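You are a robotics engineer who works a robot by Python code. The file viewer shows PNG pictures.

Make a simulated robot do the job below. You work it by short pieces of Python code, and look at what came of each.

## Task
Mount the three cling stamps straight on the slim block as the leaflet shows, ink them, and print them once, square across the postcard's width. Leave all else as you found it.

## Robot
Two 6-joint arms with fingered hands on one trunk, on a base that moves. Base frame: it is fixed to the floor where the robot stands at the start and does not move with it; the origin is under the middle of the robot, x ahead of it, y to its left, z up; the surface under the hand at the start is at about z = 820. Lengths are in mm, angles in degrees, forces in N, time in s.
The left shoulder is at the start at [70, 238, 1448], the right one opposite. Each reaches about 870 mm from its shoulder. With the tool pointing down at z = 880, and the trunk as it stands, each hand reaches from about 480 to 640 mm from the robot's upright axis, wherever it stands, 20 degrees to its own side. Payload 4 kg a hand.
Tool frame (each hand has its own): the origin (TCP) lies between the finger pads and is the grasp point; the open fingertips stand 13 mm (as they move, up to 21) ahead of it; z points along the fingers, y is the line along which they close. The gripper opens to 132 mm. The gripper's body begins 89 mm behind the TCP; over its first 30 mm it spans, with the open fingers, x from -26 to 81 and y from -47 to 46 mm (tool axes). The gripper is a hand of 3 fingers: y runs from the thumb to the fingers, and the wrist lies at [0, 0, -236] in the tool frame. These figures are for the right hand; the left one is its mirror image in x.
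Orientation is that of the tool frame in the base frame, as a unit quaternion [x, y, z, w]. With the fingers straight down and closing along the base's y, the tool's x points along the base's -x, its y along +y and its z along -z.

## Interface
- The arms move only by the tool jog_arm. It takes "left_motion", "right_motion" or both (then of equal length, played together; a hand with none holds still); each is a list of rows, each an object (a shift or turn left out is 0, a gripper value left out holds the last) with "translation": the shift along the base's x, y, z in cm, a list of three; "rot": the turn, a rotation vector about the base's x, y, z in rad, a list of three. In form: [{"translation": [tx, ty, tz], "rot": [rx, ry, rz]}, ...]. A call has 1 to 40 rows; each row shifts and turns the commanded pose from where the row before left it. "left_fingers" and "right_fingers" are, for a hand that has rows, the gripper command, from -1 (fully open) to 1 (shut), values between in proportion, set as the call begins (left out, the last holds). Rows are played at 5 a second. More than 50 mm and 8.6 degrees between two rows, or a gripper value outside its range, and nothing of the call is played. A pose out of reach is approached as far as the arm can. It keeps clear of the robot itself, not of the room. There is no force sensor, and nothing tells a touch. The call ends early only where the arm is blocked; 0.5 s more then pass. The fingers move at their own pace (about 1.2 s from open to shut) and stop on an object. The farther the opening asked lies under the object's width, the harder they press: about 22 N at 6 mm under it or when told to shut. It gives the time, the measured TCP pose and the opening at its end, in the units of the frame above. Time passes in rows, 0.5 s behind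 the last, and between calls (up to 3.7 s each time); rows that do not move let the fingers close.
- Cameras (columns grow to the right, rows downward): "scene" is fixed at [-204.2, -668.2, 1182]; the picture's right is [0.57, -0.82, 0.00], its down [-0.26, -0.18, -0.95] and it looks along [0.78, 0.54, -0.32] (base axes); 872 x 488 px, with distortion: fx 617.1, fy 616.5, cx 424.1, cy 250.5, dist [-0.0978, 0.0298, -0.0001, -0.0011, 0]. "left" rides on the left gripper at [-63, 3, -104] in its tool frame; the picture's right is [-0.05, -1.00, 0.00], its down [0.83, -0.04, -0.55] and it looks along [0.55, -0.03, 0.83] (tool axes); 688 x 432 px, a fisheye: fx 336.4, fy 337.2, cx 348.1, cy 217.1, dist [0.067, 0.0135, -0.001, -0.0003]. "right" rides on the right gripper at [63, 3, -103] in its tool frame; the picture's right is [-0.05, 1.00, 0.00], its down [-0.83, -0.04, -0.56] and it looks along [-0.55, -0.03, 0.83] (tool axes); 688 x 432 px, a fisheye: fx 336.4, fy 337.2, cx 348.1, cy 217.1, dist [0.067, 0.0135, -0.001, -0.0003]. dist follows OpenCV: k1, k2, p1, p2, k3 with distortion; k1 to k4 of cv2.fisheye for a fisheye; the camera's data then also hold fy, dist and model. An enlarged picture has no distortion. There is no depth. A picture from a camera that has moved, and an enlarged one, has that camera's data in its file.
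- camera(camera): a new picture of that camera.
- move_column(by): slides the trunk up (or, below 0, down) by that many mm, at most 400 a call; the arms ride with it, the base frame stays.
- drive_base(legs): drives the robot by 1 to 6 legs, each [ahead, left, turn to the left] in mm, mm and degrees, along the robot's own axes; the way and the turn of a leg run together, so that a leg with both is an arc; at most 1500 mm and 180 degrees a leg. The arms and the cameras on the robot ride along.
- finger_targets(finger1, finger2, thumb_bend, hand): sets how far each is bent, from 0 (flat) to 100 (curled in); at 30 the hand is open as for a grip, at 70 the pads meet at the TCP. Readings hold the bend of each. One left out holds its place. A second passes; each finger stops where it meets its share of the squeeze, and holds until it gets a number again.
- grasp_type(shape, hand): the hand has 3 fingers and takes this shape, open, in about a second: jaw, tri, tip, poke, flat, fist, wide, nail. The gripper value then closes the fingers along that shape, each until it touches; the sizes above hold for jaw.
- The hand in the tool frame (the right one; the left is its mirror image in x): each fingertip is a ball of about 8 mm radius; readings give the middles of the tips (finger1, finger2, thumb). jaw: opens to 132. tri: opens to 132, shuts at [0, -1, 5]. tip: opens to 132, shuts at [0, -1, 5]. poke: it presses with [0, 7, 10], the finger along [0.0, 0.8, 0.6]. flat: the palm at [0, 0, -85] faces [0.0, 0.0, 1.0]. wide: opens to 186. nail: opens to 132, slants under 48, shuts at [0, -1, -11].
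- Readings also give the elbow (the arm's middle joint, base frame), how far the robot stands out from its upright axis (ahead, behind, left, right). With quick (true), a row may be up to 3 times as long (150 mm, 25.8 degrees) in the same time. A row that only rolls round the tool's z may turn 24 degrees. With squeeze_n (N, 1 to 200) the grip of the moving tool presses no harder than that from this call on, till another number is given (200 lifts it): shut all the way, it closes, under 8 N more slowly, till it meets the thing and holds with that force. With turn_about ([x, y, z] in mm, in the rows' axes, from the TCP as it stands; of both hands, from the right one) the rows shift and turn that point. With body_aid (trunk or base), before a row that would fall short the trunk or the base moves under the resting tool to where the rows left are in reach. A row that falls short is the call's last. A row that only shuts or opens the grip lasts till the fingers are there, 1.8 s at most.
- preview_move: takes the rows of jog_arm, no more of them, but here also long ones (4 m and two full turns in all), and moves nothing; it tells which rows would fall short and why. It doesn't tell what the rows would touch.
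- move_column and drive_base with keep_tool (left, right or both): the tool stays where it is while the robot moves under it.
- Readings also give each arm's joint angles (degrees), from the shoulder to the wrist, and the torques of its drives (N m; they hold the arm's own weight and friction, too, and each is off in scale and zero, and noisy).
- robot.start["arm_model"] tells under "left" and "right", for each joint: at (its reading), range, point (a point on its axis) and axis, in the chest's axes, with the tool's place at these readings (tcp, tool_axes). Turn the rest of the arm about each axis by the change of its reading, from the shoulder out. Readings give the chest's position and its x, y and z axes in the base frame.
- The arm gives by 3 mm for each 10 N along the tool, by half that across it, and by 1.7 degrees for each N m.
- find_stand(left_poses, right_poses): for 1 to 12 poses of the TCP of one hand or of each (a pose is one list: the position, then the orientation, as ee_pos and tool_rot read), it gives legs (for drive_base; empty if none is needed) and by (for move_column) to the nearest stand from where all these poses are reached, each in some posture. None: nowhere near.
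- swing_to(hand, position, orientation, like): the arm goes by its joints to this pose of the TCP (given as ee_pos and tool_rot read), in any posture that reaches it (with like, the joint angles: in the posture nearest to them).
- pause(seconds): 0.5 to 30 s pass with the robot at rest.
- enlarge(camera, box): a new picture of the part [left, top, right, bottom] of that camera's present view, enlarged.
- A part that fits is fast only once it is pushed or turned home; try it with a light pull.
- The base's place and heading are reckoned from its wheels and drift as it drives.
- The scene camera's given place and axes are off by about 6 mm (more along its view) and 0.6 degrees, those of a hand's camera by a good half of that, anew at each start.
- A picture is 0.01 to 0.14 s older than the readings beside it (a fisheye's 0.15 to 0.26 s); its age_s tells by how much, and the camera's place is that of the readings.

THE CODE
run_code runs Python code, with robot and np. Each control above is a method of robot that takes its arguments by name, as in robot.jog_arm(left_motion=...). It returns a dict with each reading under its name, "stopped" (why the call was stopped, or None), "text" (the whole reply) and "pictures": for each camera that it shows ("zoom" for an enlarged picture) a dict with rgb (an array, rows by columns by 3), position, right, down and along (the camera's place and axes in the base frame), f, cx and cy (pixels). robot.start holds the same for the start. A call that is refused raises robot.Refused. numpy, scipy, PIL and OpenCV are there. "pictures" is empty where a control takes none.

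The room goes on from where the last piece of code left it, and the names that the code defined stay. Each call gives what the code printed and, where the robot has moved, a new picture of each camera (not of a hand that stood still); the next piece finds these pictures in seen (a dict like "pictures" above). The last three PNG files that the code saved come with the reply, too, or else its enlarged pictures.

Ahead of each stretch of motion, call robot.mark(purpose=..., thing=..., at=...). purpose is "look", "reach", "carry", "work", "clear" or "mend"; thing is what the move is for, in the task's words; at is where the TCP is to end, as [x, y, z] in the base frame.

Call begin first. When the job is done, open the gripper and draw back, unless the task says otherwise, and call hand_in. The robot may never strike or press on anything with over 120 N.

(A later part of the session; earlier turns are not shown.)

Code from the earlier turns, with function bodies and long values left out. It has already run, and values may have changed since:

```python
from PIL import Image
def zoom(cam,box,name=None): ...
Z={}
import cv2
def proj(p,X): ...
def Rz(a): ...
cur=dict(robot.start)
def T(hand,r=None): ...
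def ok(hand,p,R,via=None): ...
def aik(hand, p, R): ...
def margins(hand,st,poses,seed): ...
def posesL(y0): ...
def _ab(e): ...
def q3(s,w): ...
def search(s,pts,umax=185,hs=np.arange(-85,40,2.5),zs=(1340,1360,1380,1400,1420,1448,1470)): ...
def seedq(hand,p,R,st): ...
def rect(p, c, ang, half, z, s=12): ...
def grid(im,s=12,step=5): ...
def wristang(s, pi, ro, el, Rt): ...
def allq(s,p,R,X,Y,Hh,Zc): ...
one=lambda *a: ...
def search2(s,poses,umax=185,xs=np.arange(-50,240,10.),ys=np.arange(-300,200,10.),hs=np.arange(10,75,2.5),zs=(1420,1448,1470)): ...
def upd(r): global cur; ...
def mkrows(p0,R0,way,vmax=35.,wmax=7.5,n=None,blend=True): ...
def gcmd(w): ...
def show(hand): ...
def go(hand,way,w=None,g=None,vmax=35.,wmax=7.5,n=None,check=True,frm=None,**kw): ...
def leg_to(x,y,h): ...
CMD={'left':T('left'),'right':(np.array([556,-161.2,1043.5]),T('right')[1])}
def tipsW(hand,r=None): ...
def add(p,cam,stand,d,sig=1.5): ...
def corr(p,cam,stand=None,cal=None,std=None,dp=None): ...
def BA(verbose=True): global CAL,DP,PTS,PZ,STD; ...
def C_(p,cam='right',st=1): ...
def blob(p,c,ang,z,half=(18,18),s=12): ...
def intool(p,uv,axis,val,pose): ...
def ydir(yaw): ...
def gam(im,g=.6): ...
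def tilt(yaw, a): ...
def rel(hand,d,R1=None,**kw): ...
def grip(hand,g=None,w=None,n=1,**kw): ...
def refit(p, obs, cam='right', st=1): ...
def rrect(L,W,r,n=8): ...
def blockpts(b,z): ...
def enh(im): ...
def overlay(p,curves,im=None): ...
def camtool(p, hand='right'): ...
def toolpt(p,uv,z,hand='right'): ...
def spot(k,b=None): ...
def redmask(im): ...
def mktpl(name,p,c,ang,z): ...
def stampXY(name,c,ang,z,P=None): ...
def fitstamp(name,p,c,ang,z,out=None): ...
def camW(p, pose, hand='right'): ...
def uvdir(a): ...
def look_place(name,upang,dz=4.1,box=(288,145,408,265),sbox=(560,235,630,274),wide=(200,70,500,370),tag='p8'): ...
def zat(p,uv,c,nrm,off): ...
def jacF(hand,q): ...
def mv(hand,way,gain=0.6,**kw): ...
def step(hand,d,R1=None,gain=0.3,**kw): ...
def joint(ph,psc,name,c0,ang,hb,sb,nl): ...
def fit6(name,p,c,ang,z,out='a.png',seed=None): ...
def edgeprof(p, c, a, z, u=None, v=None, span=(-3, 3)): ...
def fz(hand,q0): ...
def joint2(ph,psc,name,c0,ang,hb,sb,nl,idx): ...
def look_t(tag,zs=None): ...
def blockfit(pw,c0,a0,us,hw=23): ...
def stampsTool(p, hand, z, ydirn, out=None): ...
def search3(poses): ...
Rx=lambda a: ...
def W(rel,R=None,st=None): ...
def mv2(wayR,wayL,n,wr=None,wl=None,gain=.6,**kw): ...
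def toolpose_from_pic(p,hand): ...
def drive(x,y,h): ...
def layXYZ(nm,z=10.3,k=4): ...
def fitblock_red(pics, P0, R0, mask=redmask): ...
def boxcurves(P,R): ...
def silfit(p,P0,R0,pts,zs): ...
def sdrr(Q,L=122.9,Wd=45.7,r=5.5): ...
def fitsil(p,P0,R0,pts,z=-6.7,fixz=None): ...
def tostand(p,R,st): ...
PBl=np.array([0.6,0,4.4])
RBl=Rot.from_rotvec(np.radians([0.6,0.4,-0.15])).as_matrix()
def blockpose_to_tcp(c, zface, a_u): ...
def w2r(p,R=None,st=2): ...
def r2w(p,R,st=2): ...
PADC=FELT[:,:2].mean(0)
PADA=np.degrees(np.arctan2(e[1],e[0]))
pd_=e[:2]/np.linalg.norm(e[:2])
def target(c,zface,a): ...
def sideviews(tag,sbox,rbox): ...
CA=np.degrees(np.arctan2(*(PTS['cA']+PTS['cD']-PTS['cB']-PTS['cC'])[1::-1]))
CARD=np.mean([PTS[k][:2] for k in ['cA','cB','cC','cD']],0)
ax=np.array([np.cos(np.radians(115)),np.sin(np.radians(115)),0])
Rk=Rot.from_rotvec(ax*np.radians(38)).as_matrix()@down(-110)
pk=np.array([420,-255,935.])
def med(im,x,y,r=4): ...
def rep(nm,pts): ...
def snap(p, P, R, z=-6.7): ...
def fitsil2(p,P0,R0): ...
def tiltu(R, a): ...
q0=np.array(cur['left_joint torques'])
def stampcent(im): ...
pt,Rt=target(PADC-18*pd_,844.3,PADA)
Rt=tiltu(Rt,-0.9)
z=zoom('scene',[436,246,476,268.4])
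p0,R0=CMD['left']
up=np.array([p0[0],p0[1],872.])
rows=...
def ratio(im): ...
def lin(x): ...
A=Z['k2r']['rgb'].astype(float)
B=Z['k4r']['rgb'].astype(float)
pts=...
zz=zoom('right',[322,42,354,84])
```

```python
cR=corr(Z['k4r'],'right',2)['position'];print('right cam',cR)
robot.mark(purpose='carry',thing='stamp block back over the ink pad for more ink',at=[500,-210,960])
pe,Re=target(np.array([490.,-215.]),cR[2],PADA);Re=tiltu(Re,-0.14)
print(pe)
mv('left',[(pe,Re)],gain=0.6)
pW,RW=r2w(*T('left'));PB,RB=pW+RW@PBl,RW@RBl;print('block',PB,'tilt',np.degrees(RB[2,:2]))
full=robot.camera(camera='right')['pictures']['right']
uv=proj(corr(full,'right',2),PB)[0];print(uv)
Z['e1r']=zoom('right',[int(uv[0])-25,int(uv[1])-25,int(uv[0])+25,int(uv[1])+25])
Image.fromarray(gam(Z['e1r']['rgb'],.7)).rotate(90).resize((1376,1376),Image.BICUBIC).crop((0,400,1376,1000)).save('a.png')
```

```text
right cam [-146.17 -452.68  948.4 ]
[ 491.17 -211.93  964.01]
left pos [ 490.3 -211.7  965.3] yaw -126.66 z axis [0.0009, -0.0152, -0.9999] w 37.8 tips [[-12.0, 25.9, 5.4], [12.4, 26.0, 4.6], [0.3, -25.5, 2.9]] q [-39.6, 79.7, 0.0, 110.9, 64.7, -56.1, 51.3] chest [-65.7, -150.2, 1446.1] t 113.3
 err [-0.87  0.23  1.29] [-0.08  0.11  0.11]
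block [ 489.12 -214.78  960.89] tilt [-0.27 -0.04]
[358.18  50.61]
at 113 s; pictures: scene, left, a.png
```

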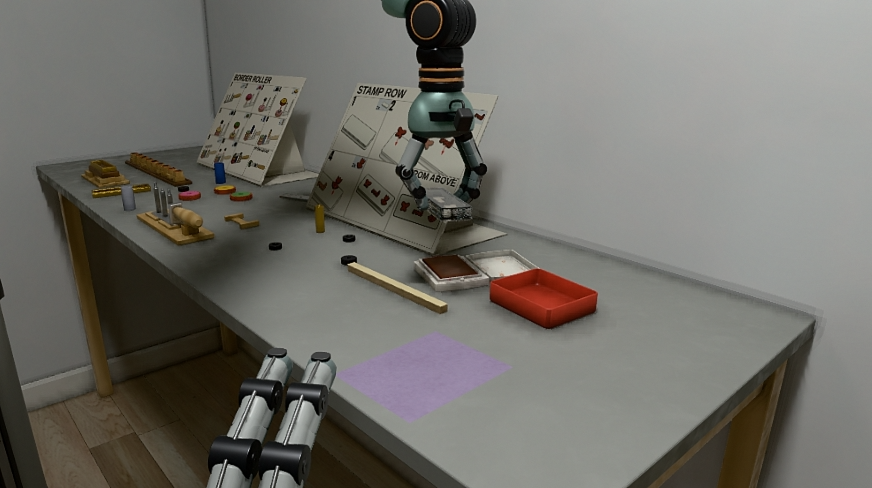

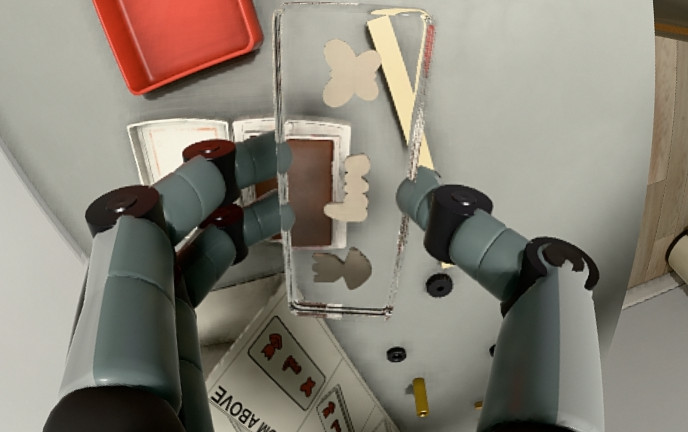

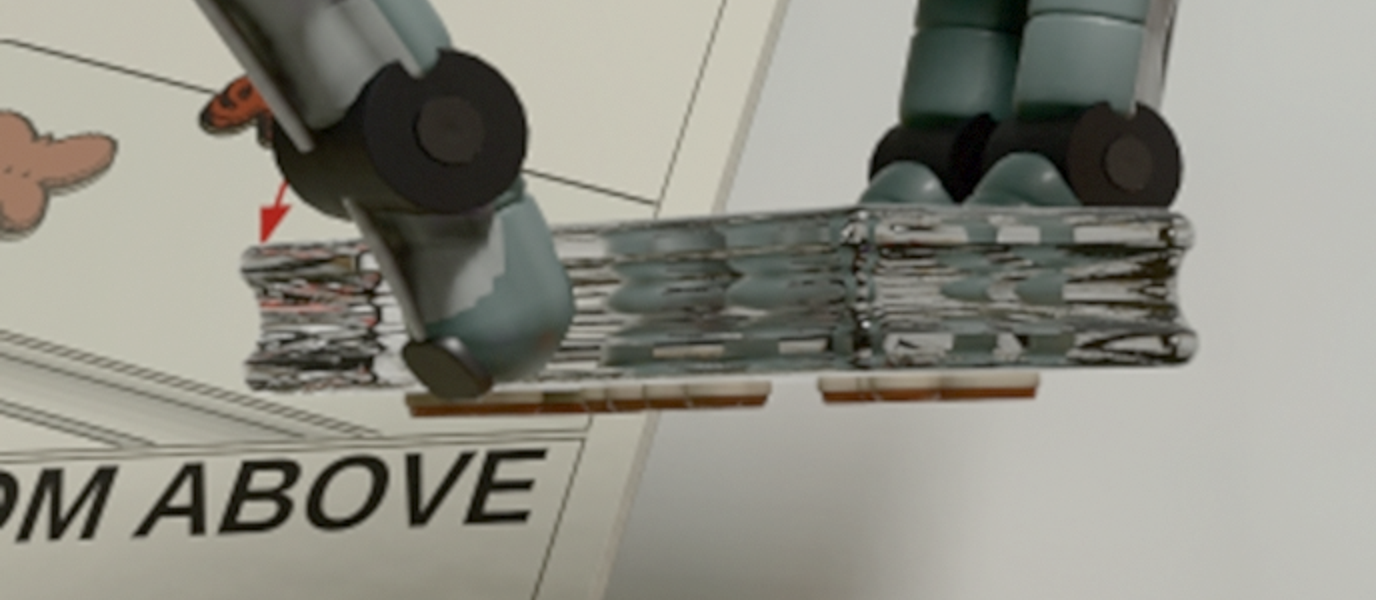

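```python
robot.mark(purpose='work',thing='ink the butterfly stamp on the ink pad',at=[575,-163,853])
pb,Rb=target(PADC+19*pd_,844.3,PADA);Rb=tiltu(Rb,0.7)
def dabrows(p,R,k,top=862.,bot=845.8):
    rows=[];hi=np.array([p[0],p[1],top]);lo=np.array([p[0],p[1],bot])
    for i in range(k):
        rows+=mkrows(hi,R,[(lo,R)],n=4)+[{'translation':[0,0,0]}]*3
        if i<k-1: rows+=mkrows(lo,R,[(hi,R)],n=2)+[{'translation':[0,0,0]}]
    return rows,lo
p0,R0=CMD['left'];hi=np.array([pb[0],pb[1],862.])
rows=mkrows(p0,R0,[(hi+[-6,-3,22],Rb),(hi,Rb)],n=7)
d,lo=dabrows(pb,Rb,3);rows+=d
print(len(rows),robot.preview_move(left_motion=rows)['text'][:200])
r=upd(robot.jog_arm(left_motion=rows));show('left');CMD['left']=(lo,Rb)
print('err',T('left')[0]-lo,'fz',fz('left',q0),cur['stopped'])
sideviews('d6',[412,232,492,285],[275,18,335,78])
```

```text
34 every row is in reach
left fingertips at the last pose, as now bent (base frame): [[588.0, -188.0, 840.0], [602.0, -168.0, 840.0], [553.0, -147.0, 841.0]]
left pos [ 572.7 -163.2  852.7] yaw -126.87 z axis [0.0215, -0.0072, -0.9997] w 38.3 tips [[-11.9, 26.0, 3.9], [11.7, 26.4, 4.0], [0.3, -25.5, 2.9]] q [-18.5, 50.6, 0.0, 76.7, 54.3, -62.3, 15.1] chest [-68.7, -149.6, 1447.1] t 120.2
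err [-1.66  0.03  6.9 ] fz 18.57287190052427 None
block [ 571.98 -166.87  848.31] face z 837.1054220840635 u dir 52.854489065651265 tilt [0.81 0.63]
at 120 s; pictures: scene, left, a.png, b.png, c.png
```

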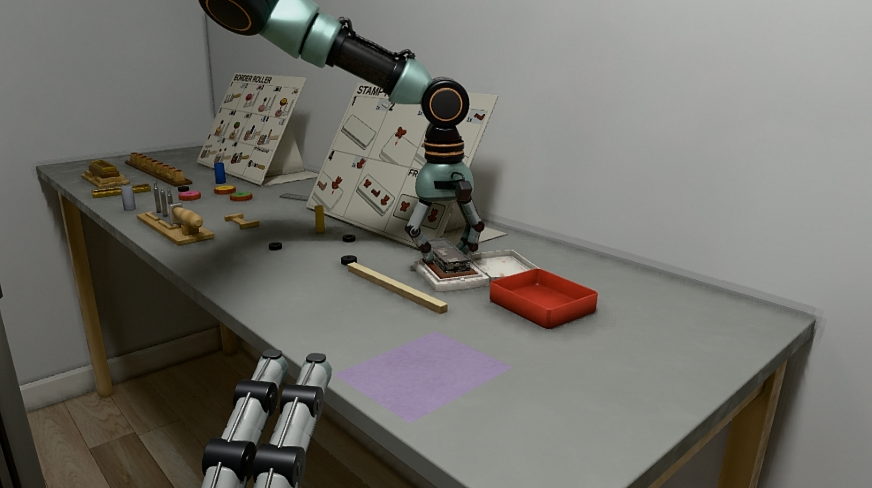

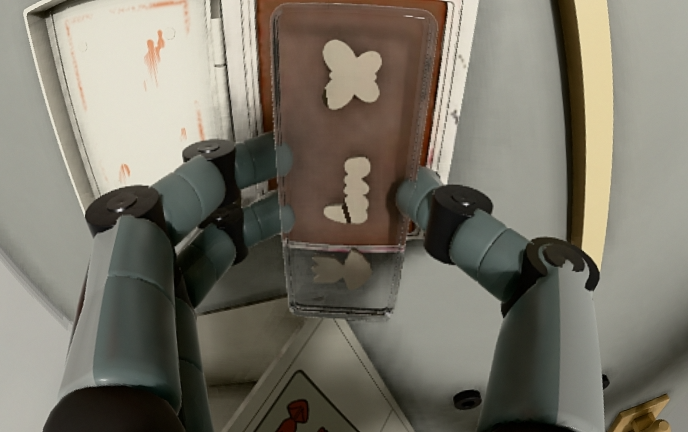

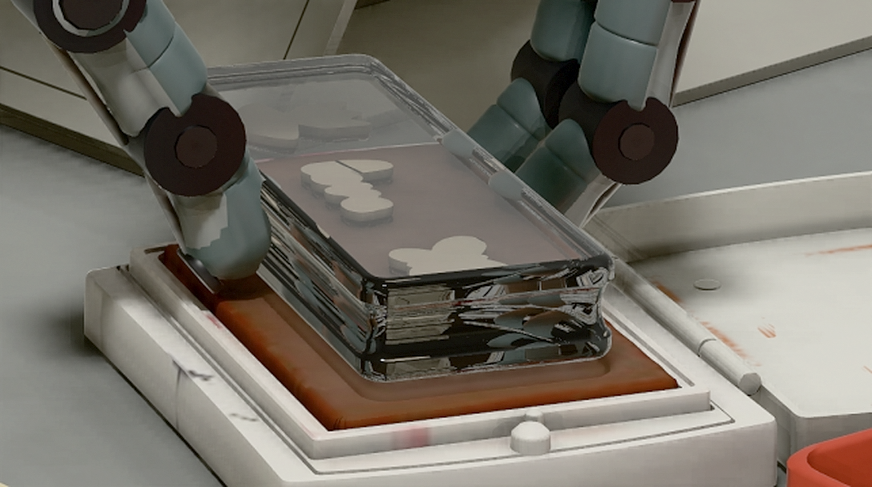

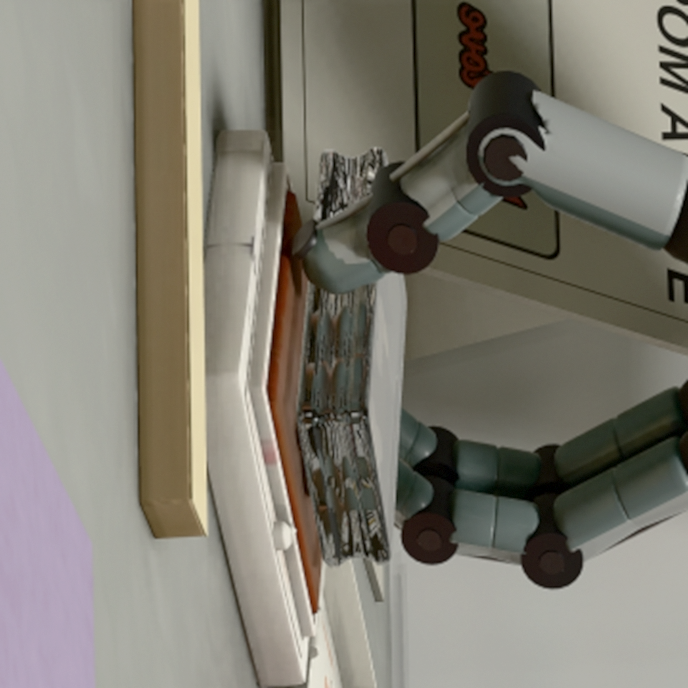

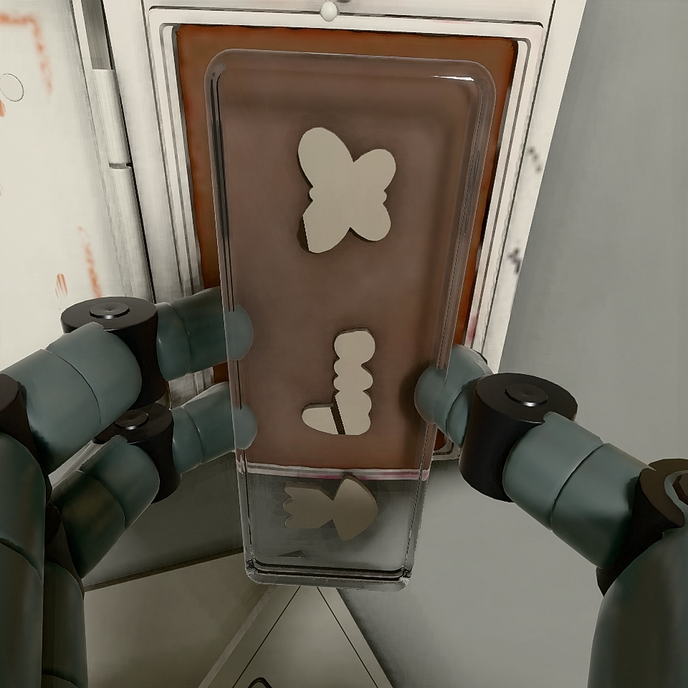

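```python
robot.mark(purpose='work',thing='ink the tulip stamp on the ink pad',at=[552,-193,853])
p0,R0=CMD['left']
up=np.array([p0[0],p0[1],865.]);ov=np.array([pt[0],pt[1],865.])
rows=mkrows(p0,R0,[(up,R0)],n=3)+mkrows(up,R0,[(ov,Rt),(np.array([pt[0],pt[1],862.]),Rt)],n=3)+[{'translation':[0,0,0]}]
d,lo=dabrows(pt,Rt,2);rows+=d
print(len(rows),robot.preview_move(left_motion=rows)['text'][:200])
r=upd(robot.jog_arm(left_motion=rows));show('left');CMD['left']=(lo,Rt)
print('err',T('left')[0]-lo,'fz',fz('left',q0),cur['stopped'])
sideviews('d7',[412,232,492,285],[275,18,335,78])
```

```text
24 every row is in reach
left fingertips at the last pose, as now bent (base frame): [[566.0, -217.0, 841.0], [580.0, -198.0, 841.0], [531.0, -177.0, 841.0]]
left pos [ 552.1 -194.   853. ] yaw -127.02 z axis [0.0027, -0.0188, -0.9998] w 38.4 tips [[-12.0, 25.9, 4.5], [11.7, 26.4, 4.0], [0.3, -25.5, 2.9]] q [-16.4, 47.2, 0.0, 79.8, 50.6, -65.9, 17.9] chest [-68.5, -149.5, 1447.1] t 125.1
err [-0.19 -1.08  7.2 ] fz 15.345770190440682 None
block [ 551.06 -197.57  848.59] face z 837.3927534246438 u dir 52.68796914241299 tilt [-0.37  0.17]
at 125 s; pictures: scene, left, a.png, b.png, c.png
```

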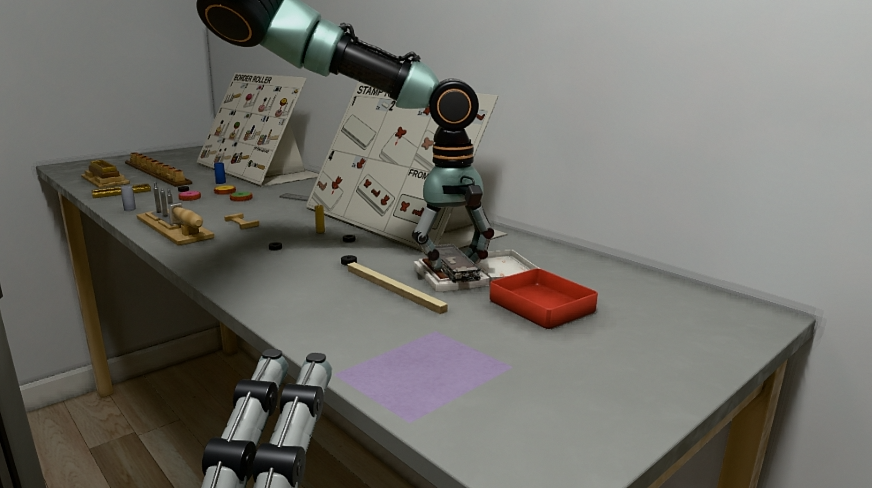

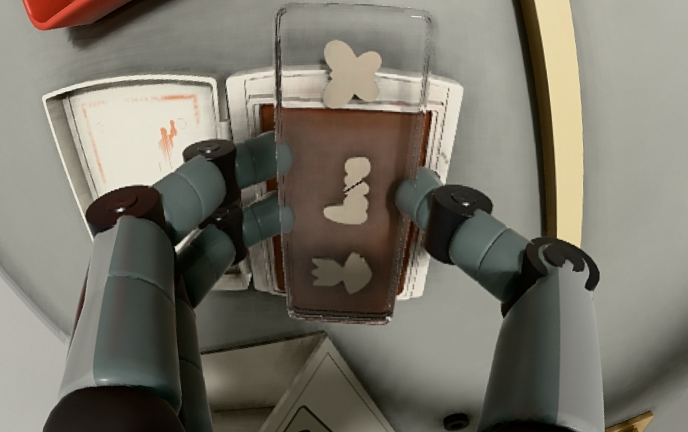

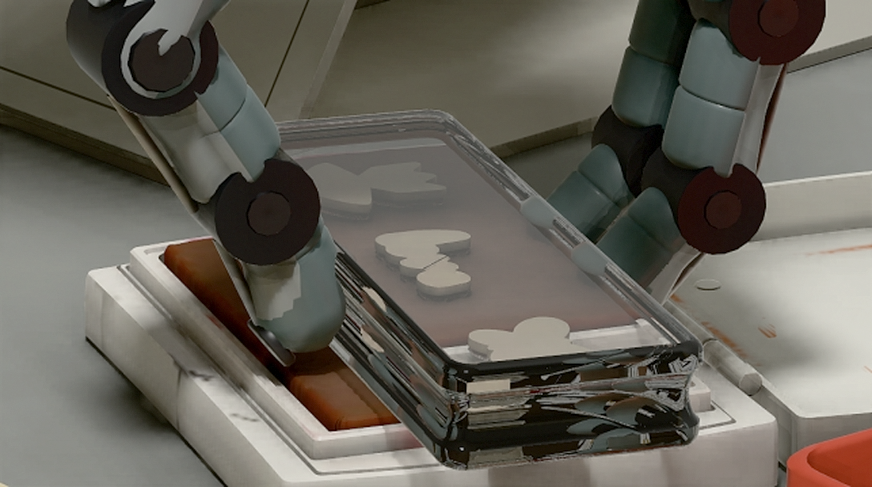

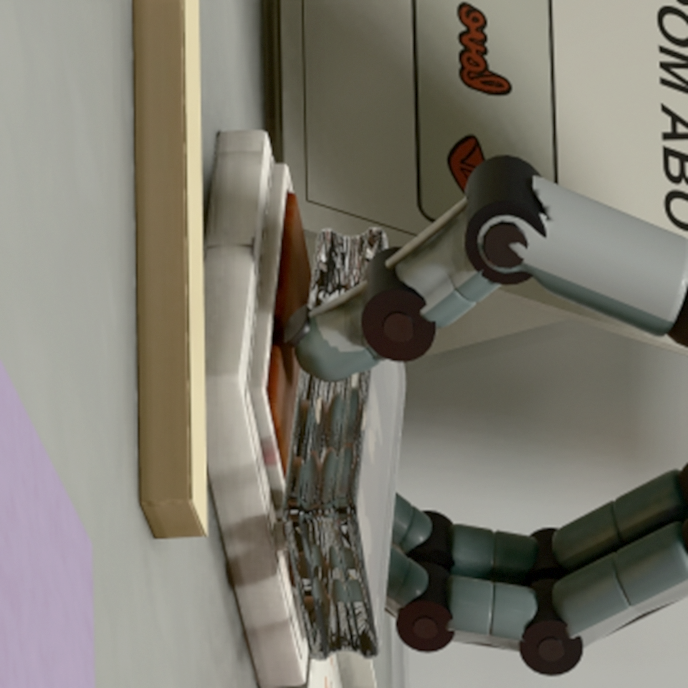

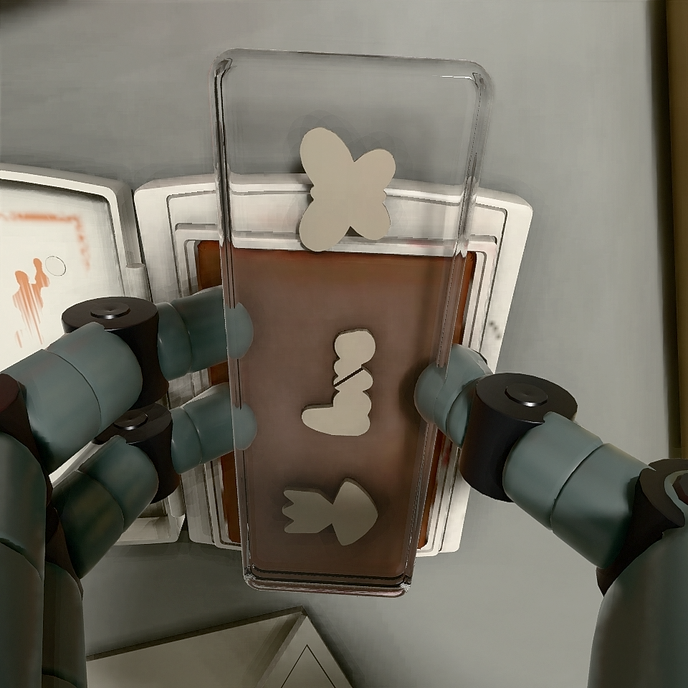

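```python
robot.mark(purpose='carry',thing='inked stamp block toward the postcard, showing its faces on the way',at=[420,-255,935])
p0,R0=CMD['left']
up=np.array([p0[0],p0[1],872.])
rows=mkrows(p0,R0,[(up,R0)],n=3)+mkrows(up,R0,[(np.array([p0[0]-15,p0[1]-7,900.]),R0),(np.array(pk,float),Rk)],vmax=35,wmax=7.5)
print(len(rows),robot.preview_move(left_motion=rows)['text'][:30])
r=upd(robot.jog_arm(left_motion=rows));show('left');CMD['left']=(np.array(pk,float),Rk)
Z['k5r']=zoom('right',[312,36,368,92])
def ratio(im,lo=0.35,sp=0.3):
    f=cv2.GaussianBlur(im.astype(np.float32),(0,0),1.5);r=f[...,1]/(f[...,0]+1e-3)
    v=np.clip((r-lo)/sp,0,1);c=cv2.applyColorMap((v*255).astype(np.uint8),cv2.COLORMAP_JET)[...,::-1].copy();c[r>0.72]=255;return c
Image.fromarray(np.hstack([gam(Z['k4r']['rgb'],.7),gam(Z['k5r']['rgb'],.7)])).save('a.png')
Image.fromarray(np.hstack([ratio(Z['k4r']['rgb']),ratio(Z['k5r']['rgb'])])).save('b.png')
Z['k5s']=zoom('scene',[395,215,485,265]);
Image.fromarray(np.vstack([gam(Z['k4s']['rgb'],.6),gam(Z['k5s']['rgb'],.6)])).save('c.png')
```

```text
11 every row is in reach
left fin
left pos [ 419.8 -253.5  933.4] yaw -116.61 z axis [-0.5539, -0.2586, -0.7914] w 38.1 tips [[-12.0, 25.9, 4.5], [11.7, 26.4, 4.0], [0.3, -25.5, 2.9]] q [-20.3, 53.0, 0.0, 87.0, 92.8, -75.2, 27.9] chest [-65.8, -150.4, 1447.6] t 128.4
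at 128 s; pictures: scene, left, a.png, b.png, c.png
```

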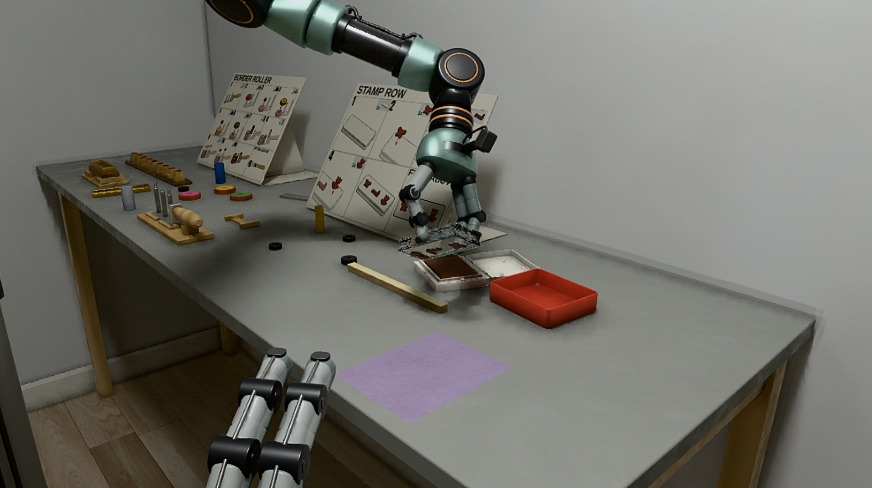

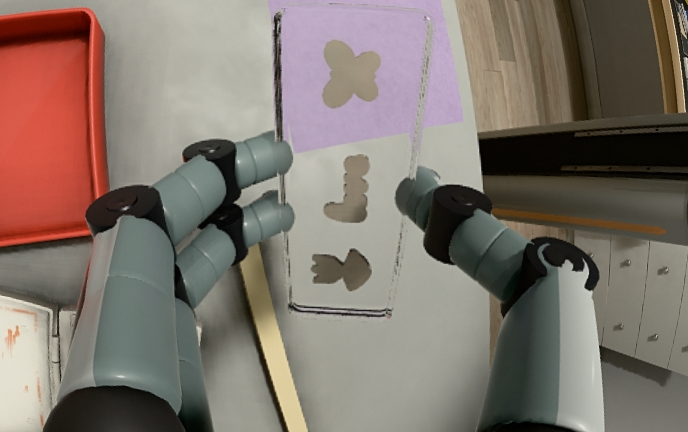

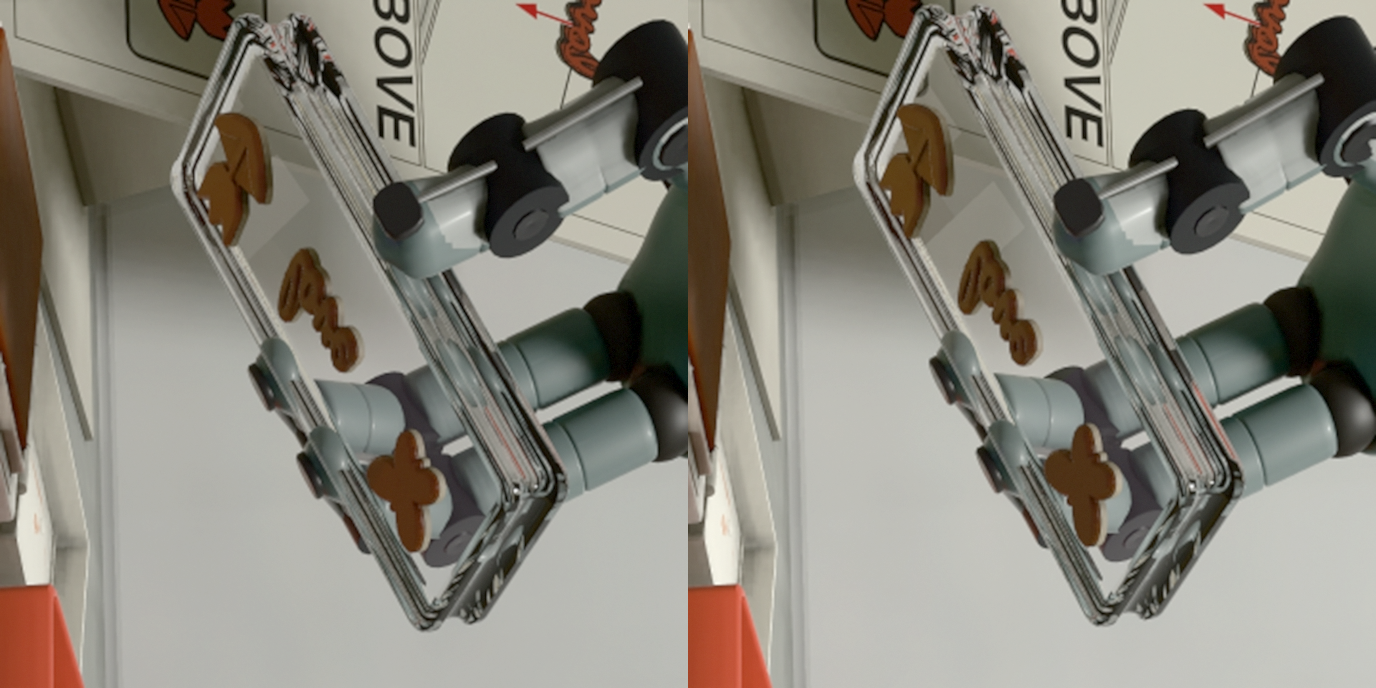

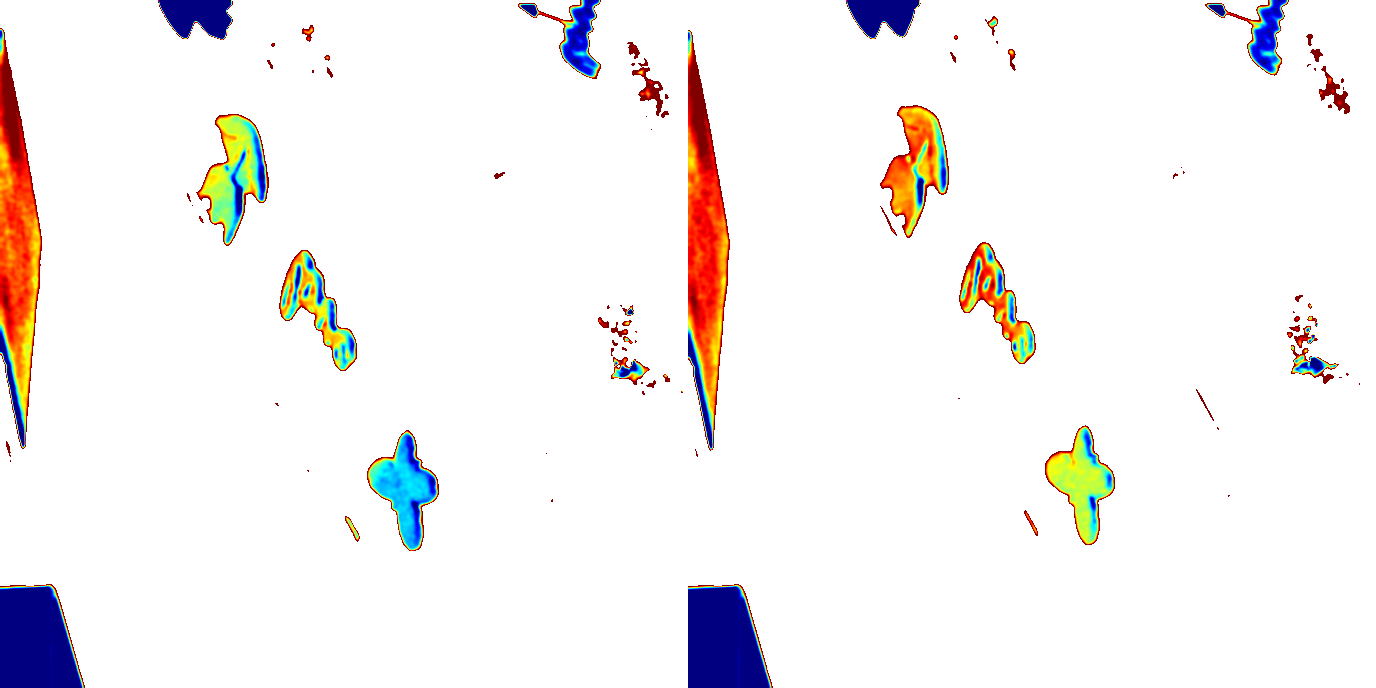

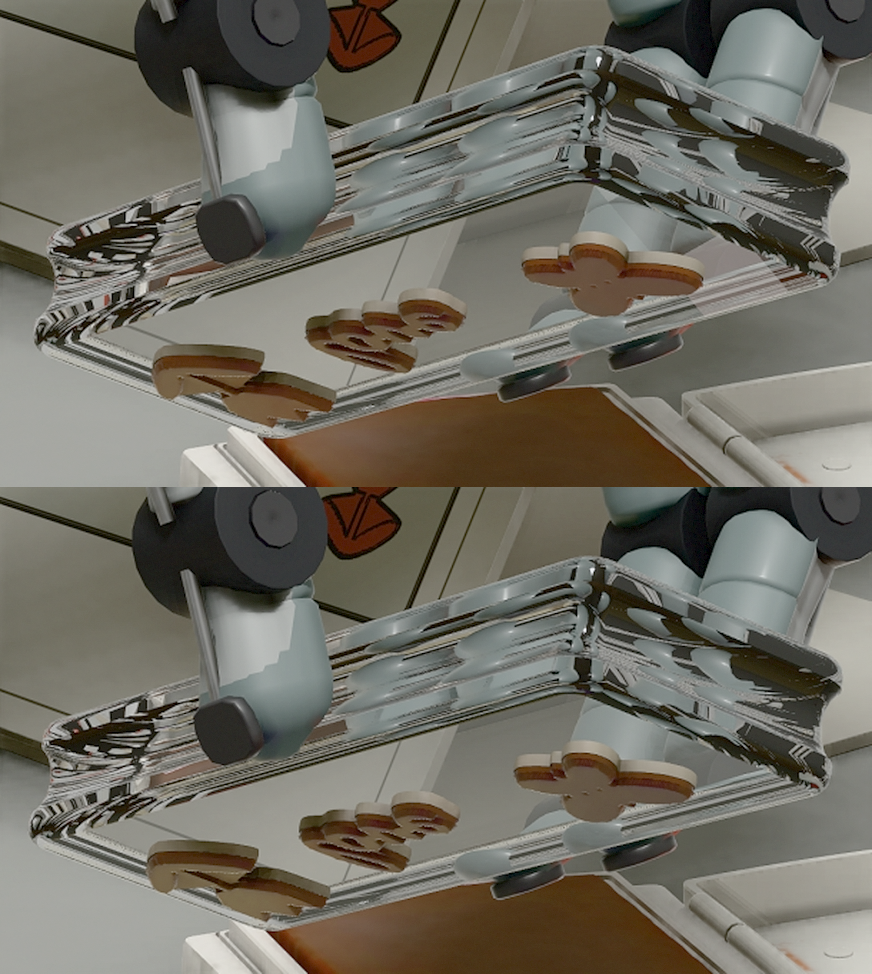

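```python
def facecol(im,box):
    x0,y0,x1,y1=box;f=im[y0:y1,x0:x1].astype(np.float32);g=cv2.GaussianBlur(f,(0,0),1.0)
    m=((g[...,2]/(g[...,0]+1))<0.3)&(g[...,0]>25)
    m=cv2.erode(m.astype(np.uint8),np.ones((9,9)))>0
    r=g[...,1]/(g[...,0]+1e-3);m&=r>np.percentile(r[m],40)
    return np.median(f[m],0),m.sum()
for k in ['k2r','k4r','k5r']:
    im=Z[k]['rgb'];bg=im[600:660,150:300].reshape(-1,3).mean(0)
    out=[]
    for nm,box in [('tu',(185,95,280,250)),('lo',(265,235,370,380)),('bf',(350,415,450,560))]:
        c,n=facecol(im,box);out.append((nm,c.round(1).tolist(),(lin(c)/lin(bg)*100).round(2).tolist()))
    print(k,out)
for k in ['k4s','k5s']:
    im=Z[k]['rgb'].astype(float);dy=0 if k=='k4s' else 8;dx=0 if k=='k4s' else -7
    print(k,[im[y+dy-3:y+dy+3,x+dx-4:x+dx+4].reshape(-1,3).mean(0).round(1).tolist() for x,y in [(270,405),(190,378),(610,300),(660,286),(560,282)]],im[420:460,20:100].reshape(-1,3).mean(0))
```

```text
k2r [('tu', [66.0, 30.0, 7.0], [17.46, 4.16, 0.75]), ('lo', [53.0, 26.0, 7.0], [11.41, 3.31, 0.75]), ('bf', [60.0, 24.0, 6.0], [14.49, 2.92, 0.64])]
k4r [('tu', [59.0, 31.0, 7.0], [13.13, 4.1, 0.7]), ('lo', [47.0, 26.0, 8.0], [8.53, 3.09, 0.8]), ('bf', [52.0, 24.0, 6.0], [10.31, 2.74, 0.6])]
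k5r [('tu', [60.0, 35.0, 8.0], [11.02, 4.09, 0.65]), ('lo', [51.0, 30.0, 9.0], [8.07, 3.16, 0.73]), ('bf', [47.0, 25.0, 8.0], [6.93, 2.37, 0.65])]
k4s [[69.1, 45.1, 23.4], [58.4, 40.6, 21.9], [57.7, 37.4, 24.7], [55.6, 36.1, 23.8], [58.1, 38.6, 24.4]] [125.12 126.93 120.01]
k5s [[73.1, 58.4, 34.1], [59.4, 45.6, 26.1], [54.6, 41.8, 28.4], [41.3, 15.0, 5.6], [35.2, 13.8, 9.9]] [125.11 126.89 120.05]
at 128 s; pictures: none, as the robot has not moved
```

```python
pc,Rc=target(np.array(CARD),827.3,CA);Rc=tiltu(Rc,0.0)
print(pc,CARD,CA)
robot.mark(purpose='carry',thing='inked stamp block over the middle of the postcard',at=[float(x) for x in pc.round()])
mv('left',[(pc+[8,4,28],Rc),(pc,Rc)],n=9,gain=0.6)
Z['c1w']=robot.camera(camera='left')['pictures']['left']
sideviews('c1',[335,315,515,425],[225,20,325,140])
```

```text
[ 298.92 -317.21  842.9 ] [ 296.74 -318.69] 78.06799353717496
left pos [ 297.  -316.5  841.5] yaw -101.77 z axis [0.011, -0.004, -0.9999] w 38.1 tips [[-12.0, 25.9, 4.5], [11.7, 26.4, 4.0], [0.3, -25.5, 2.9]] q [-18.2, 2.3, 0.0, 103.4, 1.8, -84.6, 52.0] chest [-66.4, -150.0, 1447.2] t 131.4
 err [-1.92  0.71 -1.4 ] [ 0.29 -0.12 -0.12]
block [ 294.83 -317.95  837.1 ] face z 825.8993070570817 u dir 77.9476443987442 tilt [0.3  0.06]
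at 131 s; pictures: scene, left, a.png, b.png, c.png
```

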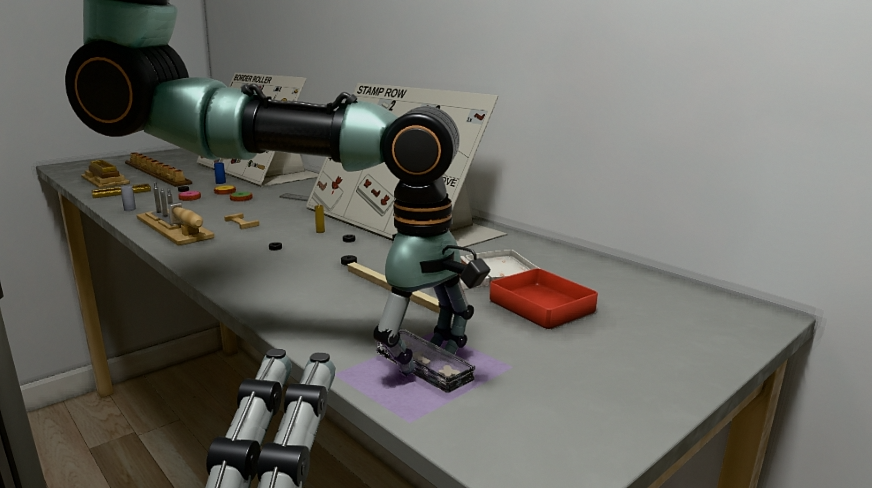

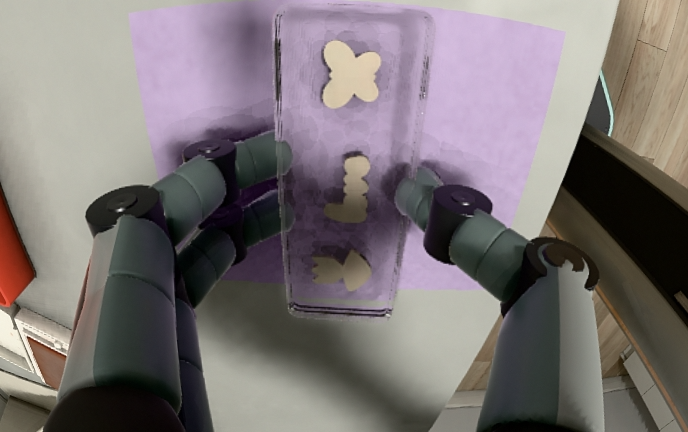

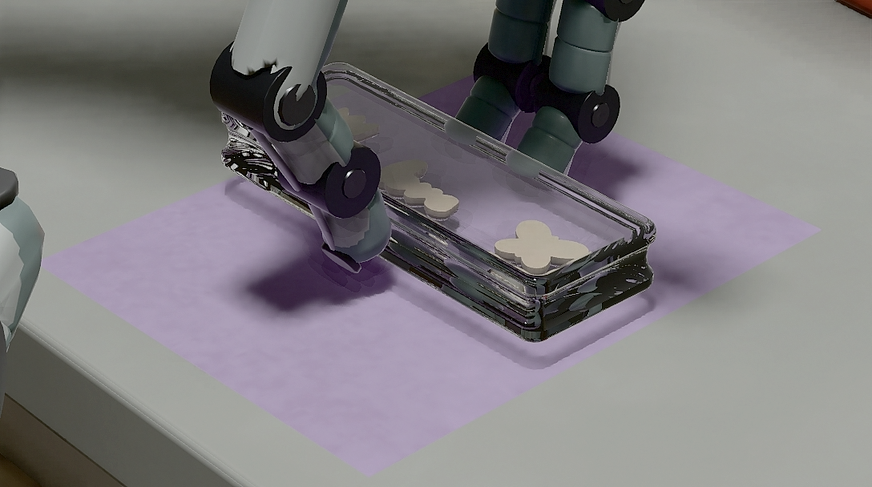

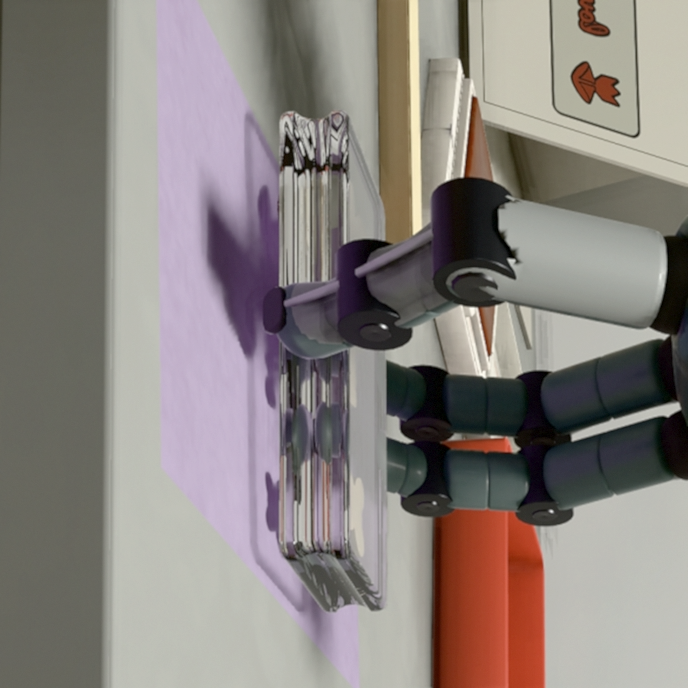

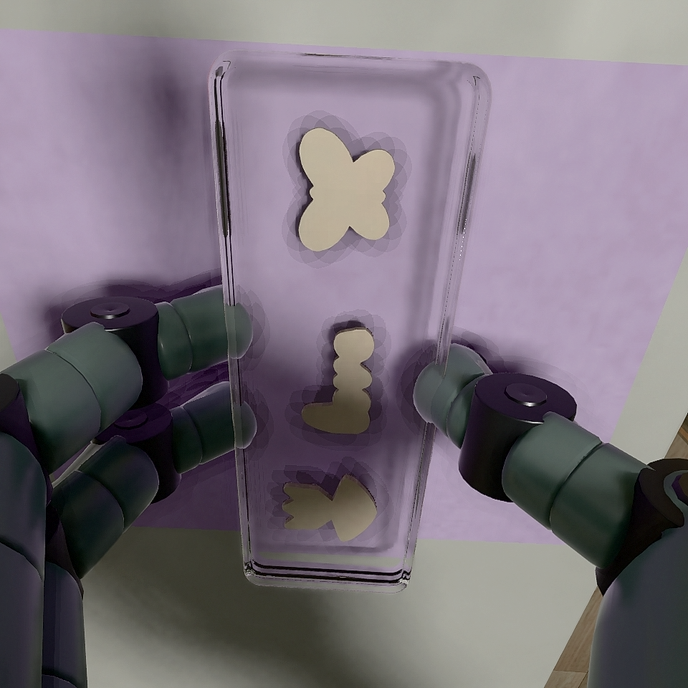

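```python
poseW=r2w(*T('left'))
Z['c1m']=zoom('left',[110,0,590,330])
L=camW(Z['c1m'],poseW,'left');L2=camW(Z['c1l'],poseW,'left')
PB=poseW[0]+poseW[1]@PBl
s=5
im=rect(L,CARD,CA+180,(95,80),820.1,s)
v=im.copy()
cv2.rectangle(v,(int((95-80.2)*s),int((80-63.5)*s)),(int((95+80.2)*s),int((80+63.5)*s)),(0,255,0),1)
Image.fromarray(v).save('a.png')
# card edges
g=cv2.GaussianBlur(im.astype(np.float32),(0,0),1.2);pur=(g[...,2]+g[...,0])/(2*g[...,1]+1)
def edge(prof,lo,hi):
    seg=prof[lo:hi];d=np.abs(np.gradient(seg));i=np.argmax(d);a=max(i-3,0);w=d[a:i+4];return lo+(np.arange(a,a+len(w))*w).sum()/w.sum()
def fit(xs,ys,name):
    xs,ys=np.array(xs,float),np.array(ys);k=np.polyfit(xs,ys,1);r=ys-np.polyval(k,xs);m=np.abs(r)<max(2*r.std(),.5);k=np.polyfit(xs[m],ys[m],1)
    print(name,'slope deg',round(np.degrees(np.arctan(k[0])),2),'at mid',round(np.polyval(k,xs.mean())/s,2),'rms',round((ys-np.polyval(k,xs))[m].std(),2));return k
xs=list(range(110,320,5))+list(range(650,850,5));fit(xs,[edge(pur[:,x],50,120) for x in xs],'top')
ys=range(110,330,5);fit(ys,[edge(pur[y],40,120) for y in ys],'left')
ys=range(110,430,5);fit(ys,[edge(pur[y],840,915) for y in ys],'right')
s2=8
im2=rect(L2,PB,CA+180,(35,70),PB[2]+6.7,s2);v=im2.copy()
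cv2.rectangle(v,(int((35-22.85)*s2),int((70-61.45)*s2)),(int((35+22.85)*s2),int((70+61.45)*s2)),(0,255,0),1)
Image.fromarray(v).save('b.png')
```

```text
top slope deg 0.01 at mid 17.74 rms 0.14
left slope deg -0.05 at mid 12.73 rms 0.21
right slope deg -0.0 at mid 174.85 rms 0.08
at 131 s; pictures: a.png, b.png
```

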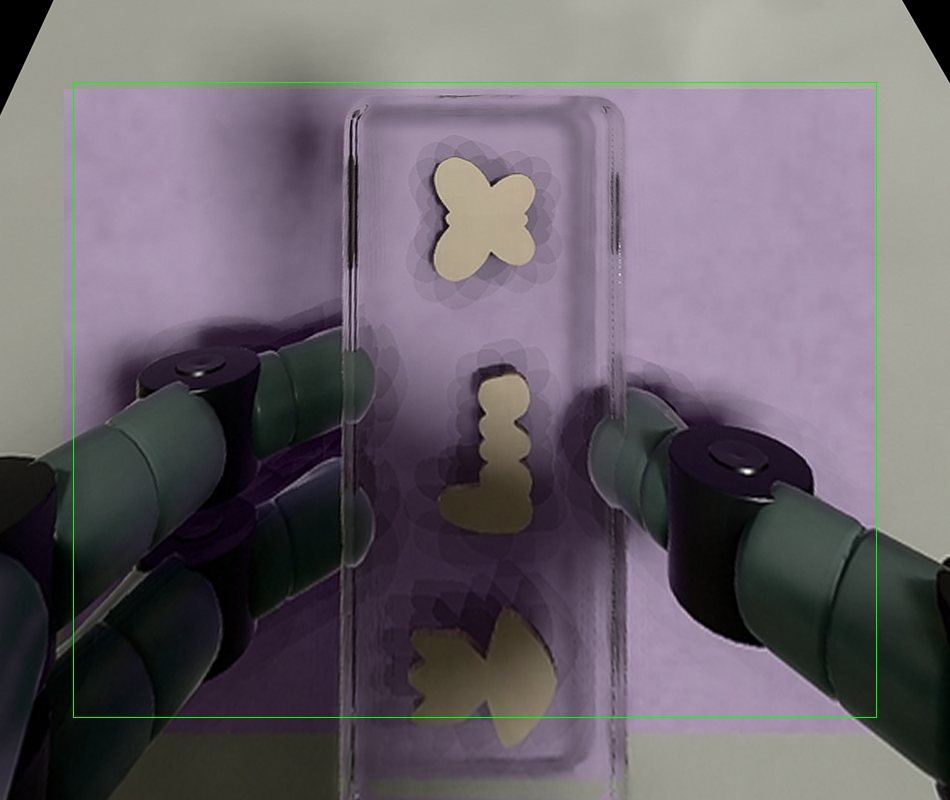

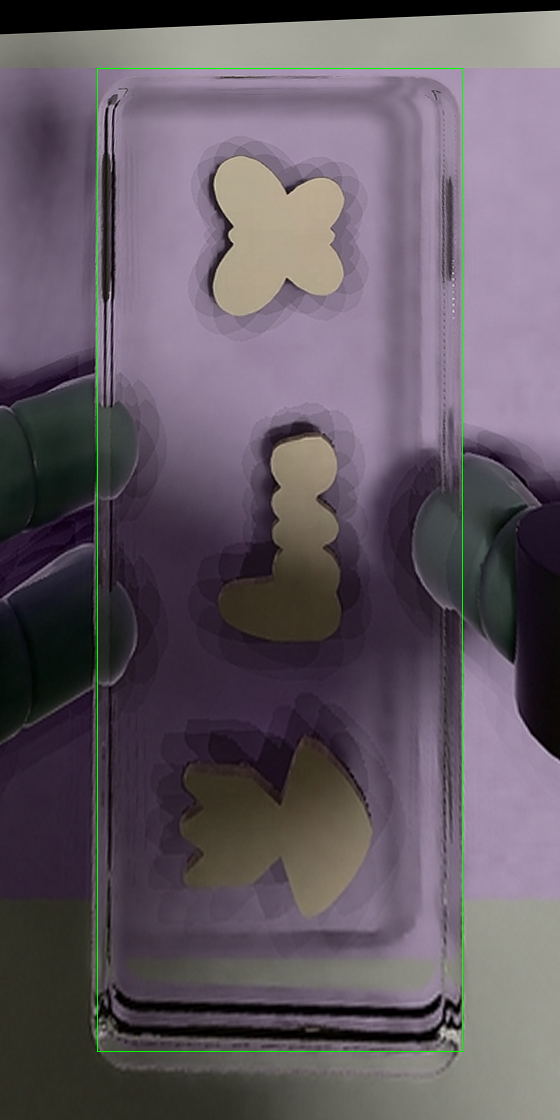

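```python
Z['c1r2']=zoom('right',[232,35,292,130])
Q=corr(Z['c1r2'],'right',2)
print(Q['rgb'].shape,Q['f'])
# rectify on the vertical plane through the block's near long edge
def vrect(p,c,ang,hu,z0,z1,s=10):
    u=np.array([np.cos(np.radians(ang)),np.sin(np.radians(ang)),0]);w,h=int(2*hu*s),int((z1-z0)*s)
    U,V=np.meshgrid((w/2-np.arange(w))/s,z1-np.arange(h)/s)
    X=np.array([c[0],c[1],0.])+U[...,None]*u+V[...,None]*np.array([0,0,1.])
    uv=proj(p,X.reshape(-1,3)).reshape(h,w,2).astype('f4')
    return cv2.remap(p['rgb'],uv[...,0],uv[...,1],cv2.INTER_CUBIC)
nv=np.array([np.cos(np.radians(CA+90)),np.sin(np.radians(CA+90)),0])
im3=vrect(Q,PB+22*nv,CA,70,795,860)
Image.fromarray(gam(im3,.75)).save('a.png')
```

```text
(688, 688, 3) 2018.3
at 131 s; pictures: a.png
```

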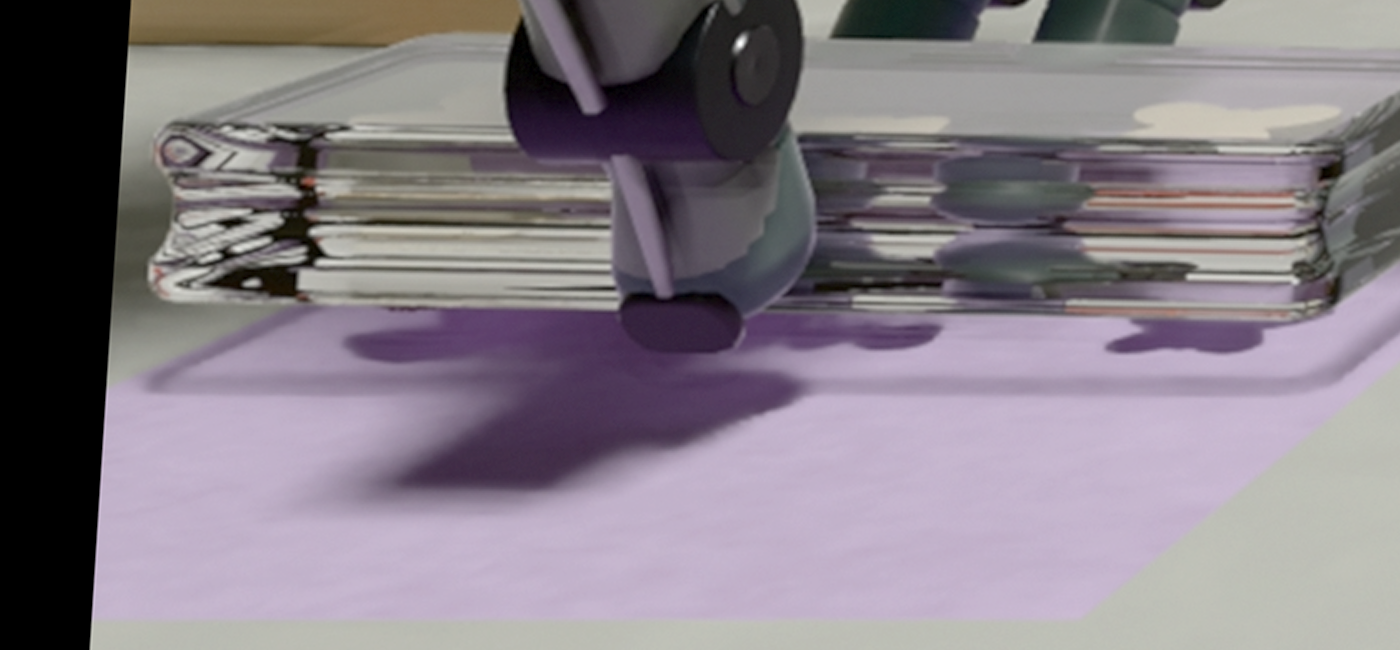

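```python
Z['c1s2']=zoom('scene',[425,355,505,400])
Sx=corr(Z['c1s2'],'scene');print(Sx['f'])
uvec=np.array([np.cos(np.radians(CA)),np.sin(np.radians(CA)),0])
im4=vrect(Sx,PB-60*uvec,CA+90,45,805,860,s=14)
Image.fromarray(gam(im4,.65)).save('a.png')
def linefit(im,xs,lo,hi,sign=0,ch=None,sig=1.2):
    g=cv2.GaussianBlur(im.astype(np.float32),(0,0),sig);g=g.mean(2) if ch is None else ch(g);ys=[]
    for x in xs:
        l,h=(lo(x),hi(x)) if callable(lo) else (lo,hi)
        d=np.gradient(g[l:h,x]);d=np.abs(d) if sign==0 else np.maximum(sign*d,0);i=np.argmax(d);a=max(i-3,0);w=d[a:i+4];ys.append(l+(np.arange(a,a+len(w))*w).sum()/(w.sum()+1e-9))
    xs=np.array(xs,float);ys=np.array(ys);m=np.ones(len(xs),bool)
    for it in range(4):
        k=np.polyfit(xs[m],ys[m],1);r=ys-np.polyval(k,xs);m=np.abs(r)<max(1.8*r[m].std(),.4)
    return round(np.degrees(np.arctan(k[0])),2),round(np.polyval(k,xs.mean()),1),round(r[m].std(),2),int(m.sum())
purp=lambda g:100*(g[...,2]+g[...,0])/(2*g[...,1]+1)
print('card near edge',linefit(im3,range(120,1060,10),600,640,ch=purp))
print('block lower',linefit(im3,list(range(420,610,5))+list(range(780,930,5))+list(range(1130,1240,5)),lambda x:int(302+(x-200)*20/1080-5),lambda x:int(302+(x-200)*20/1080+8),sign=-1))
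print('block far top',linefit(im3,list(range(840,960,5))+list(range(1050,1170,5)),30,55,sign=1))
```

```text
6547.7
card near edge (np.float64(-0.01), np.float64(619.3), np.float64(0.39), 86)
block lower (np.float64(1.01), np.float64(312.2), np.float64(0.48), 59)
block far top (np.float64(1.05), np.float64(41.5), np.float64(0.17), 43)
at 131 s; pictures: a.png
```

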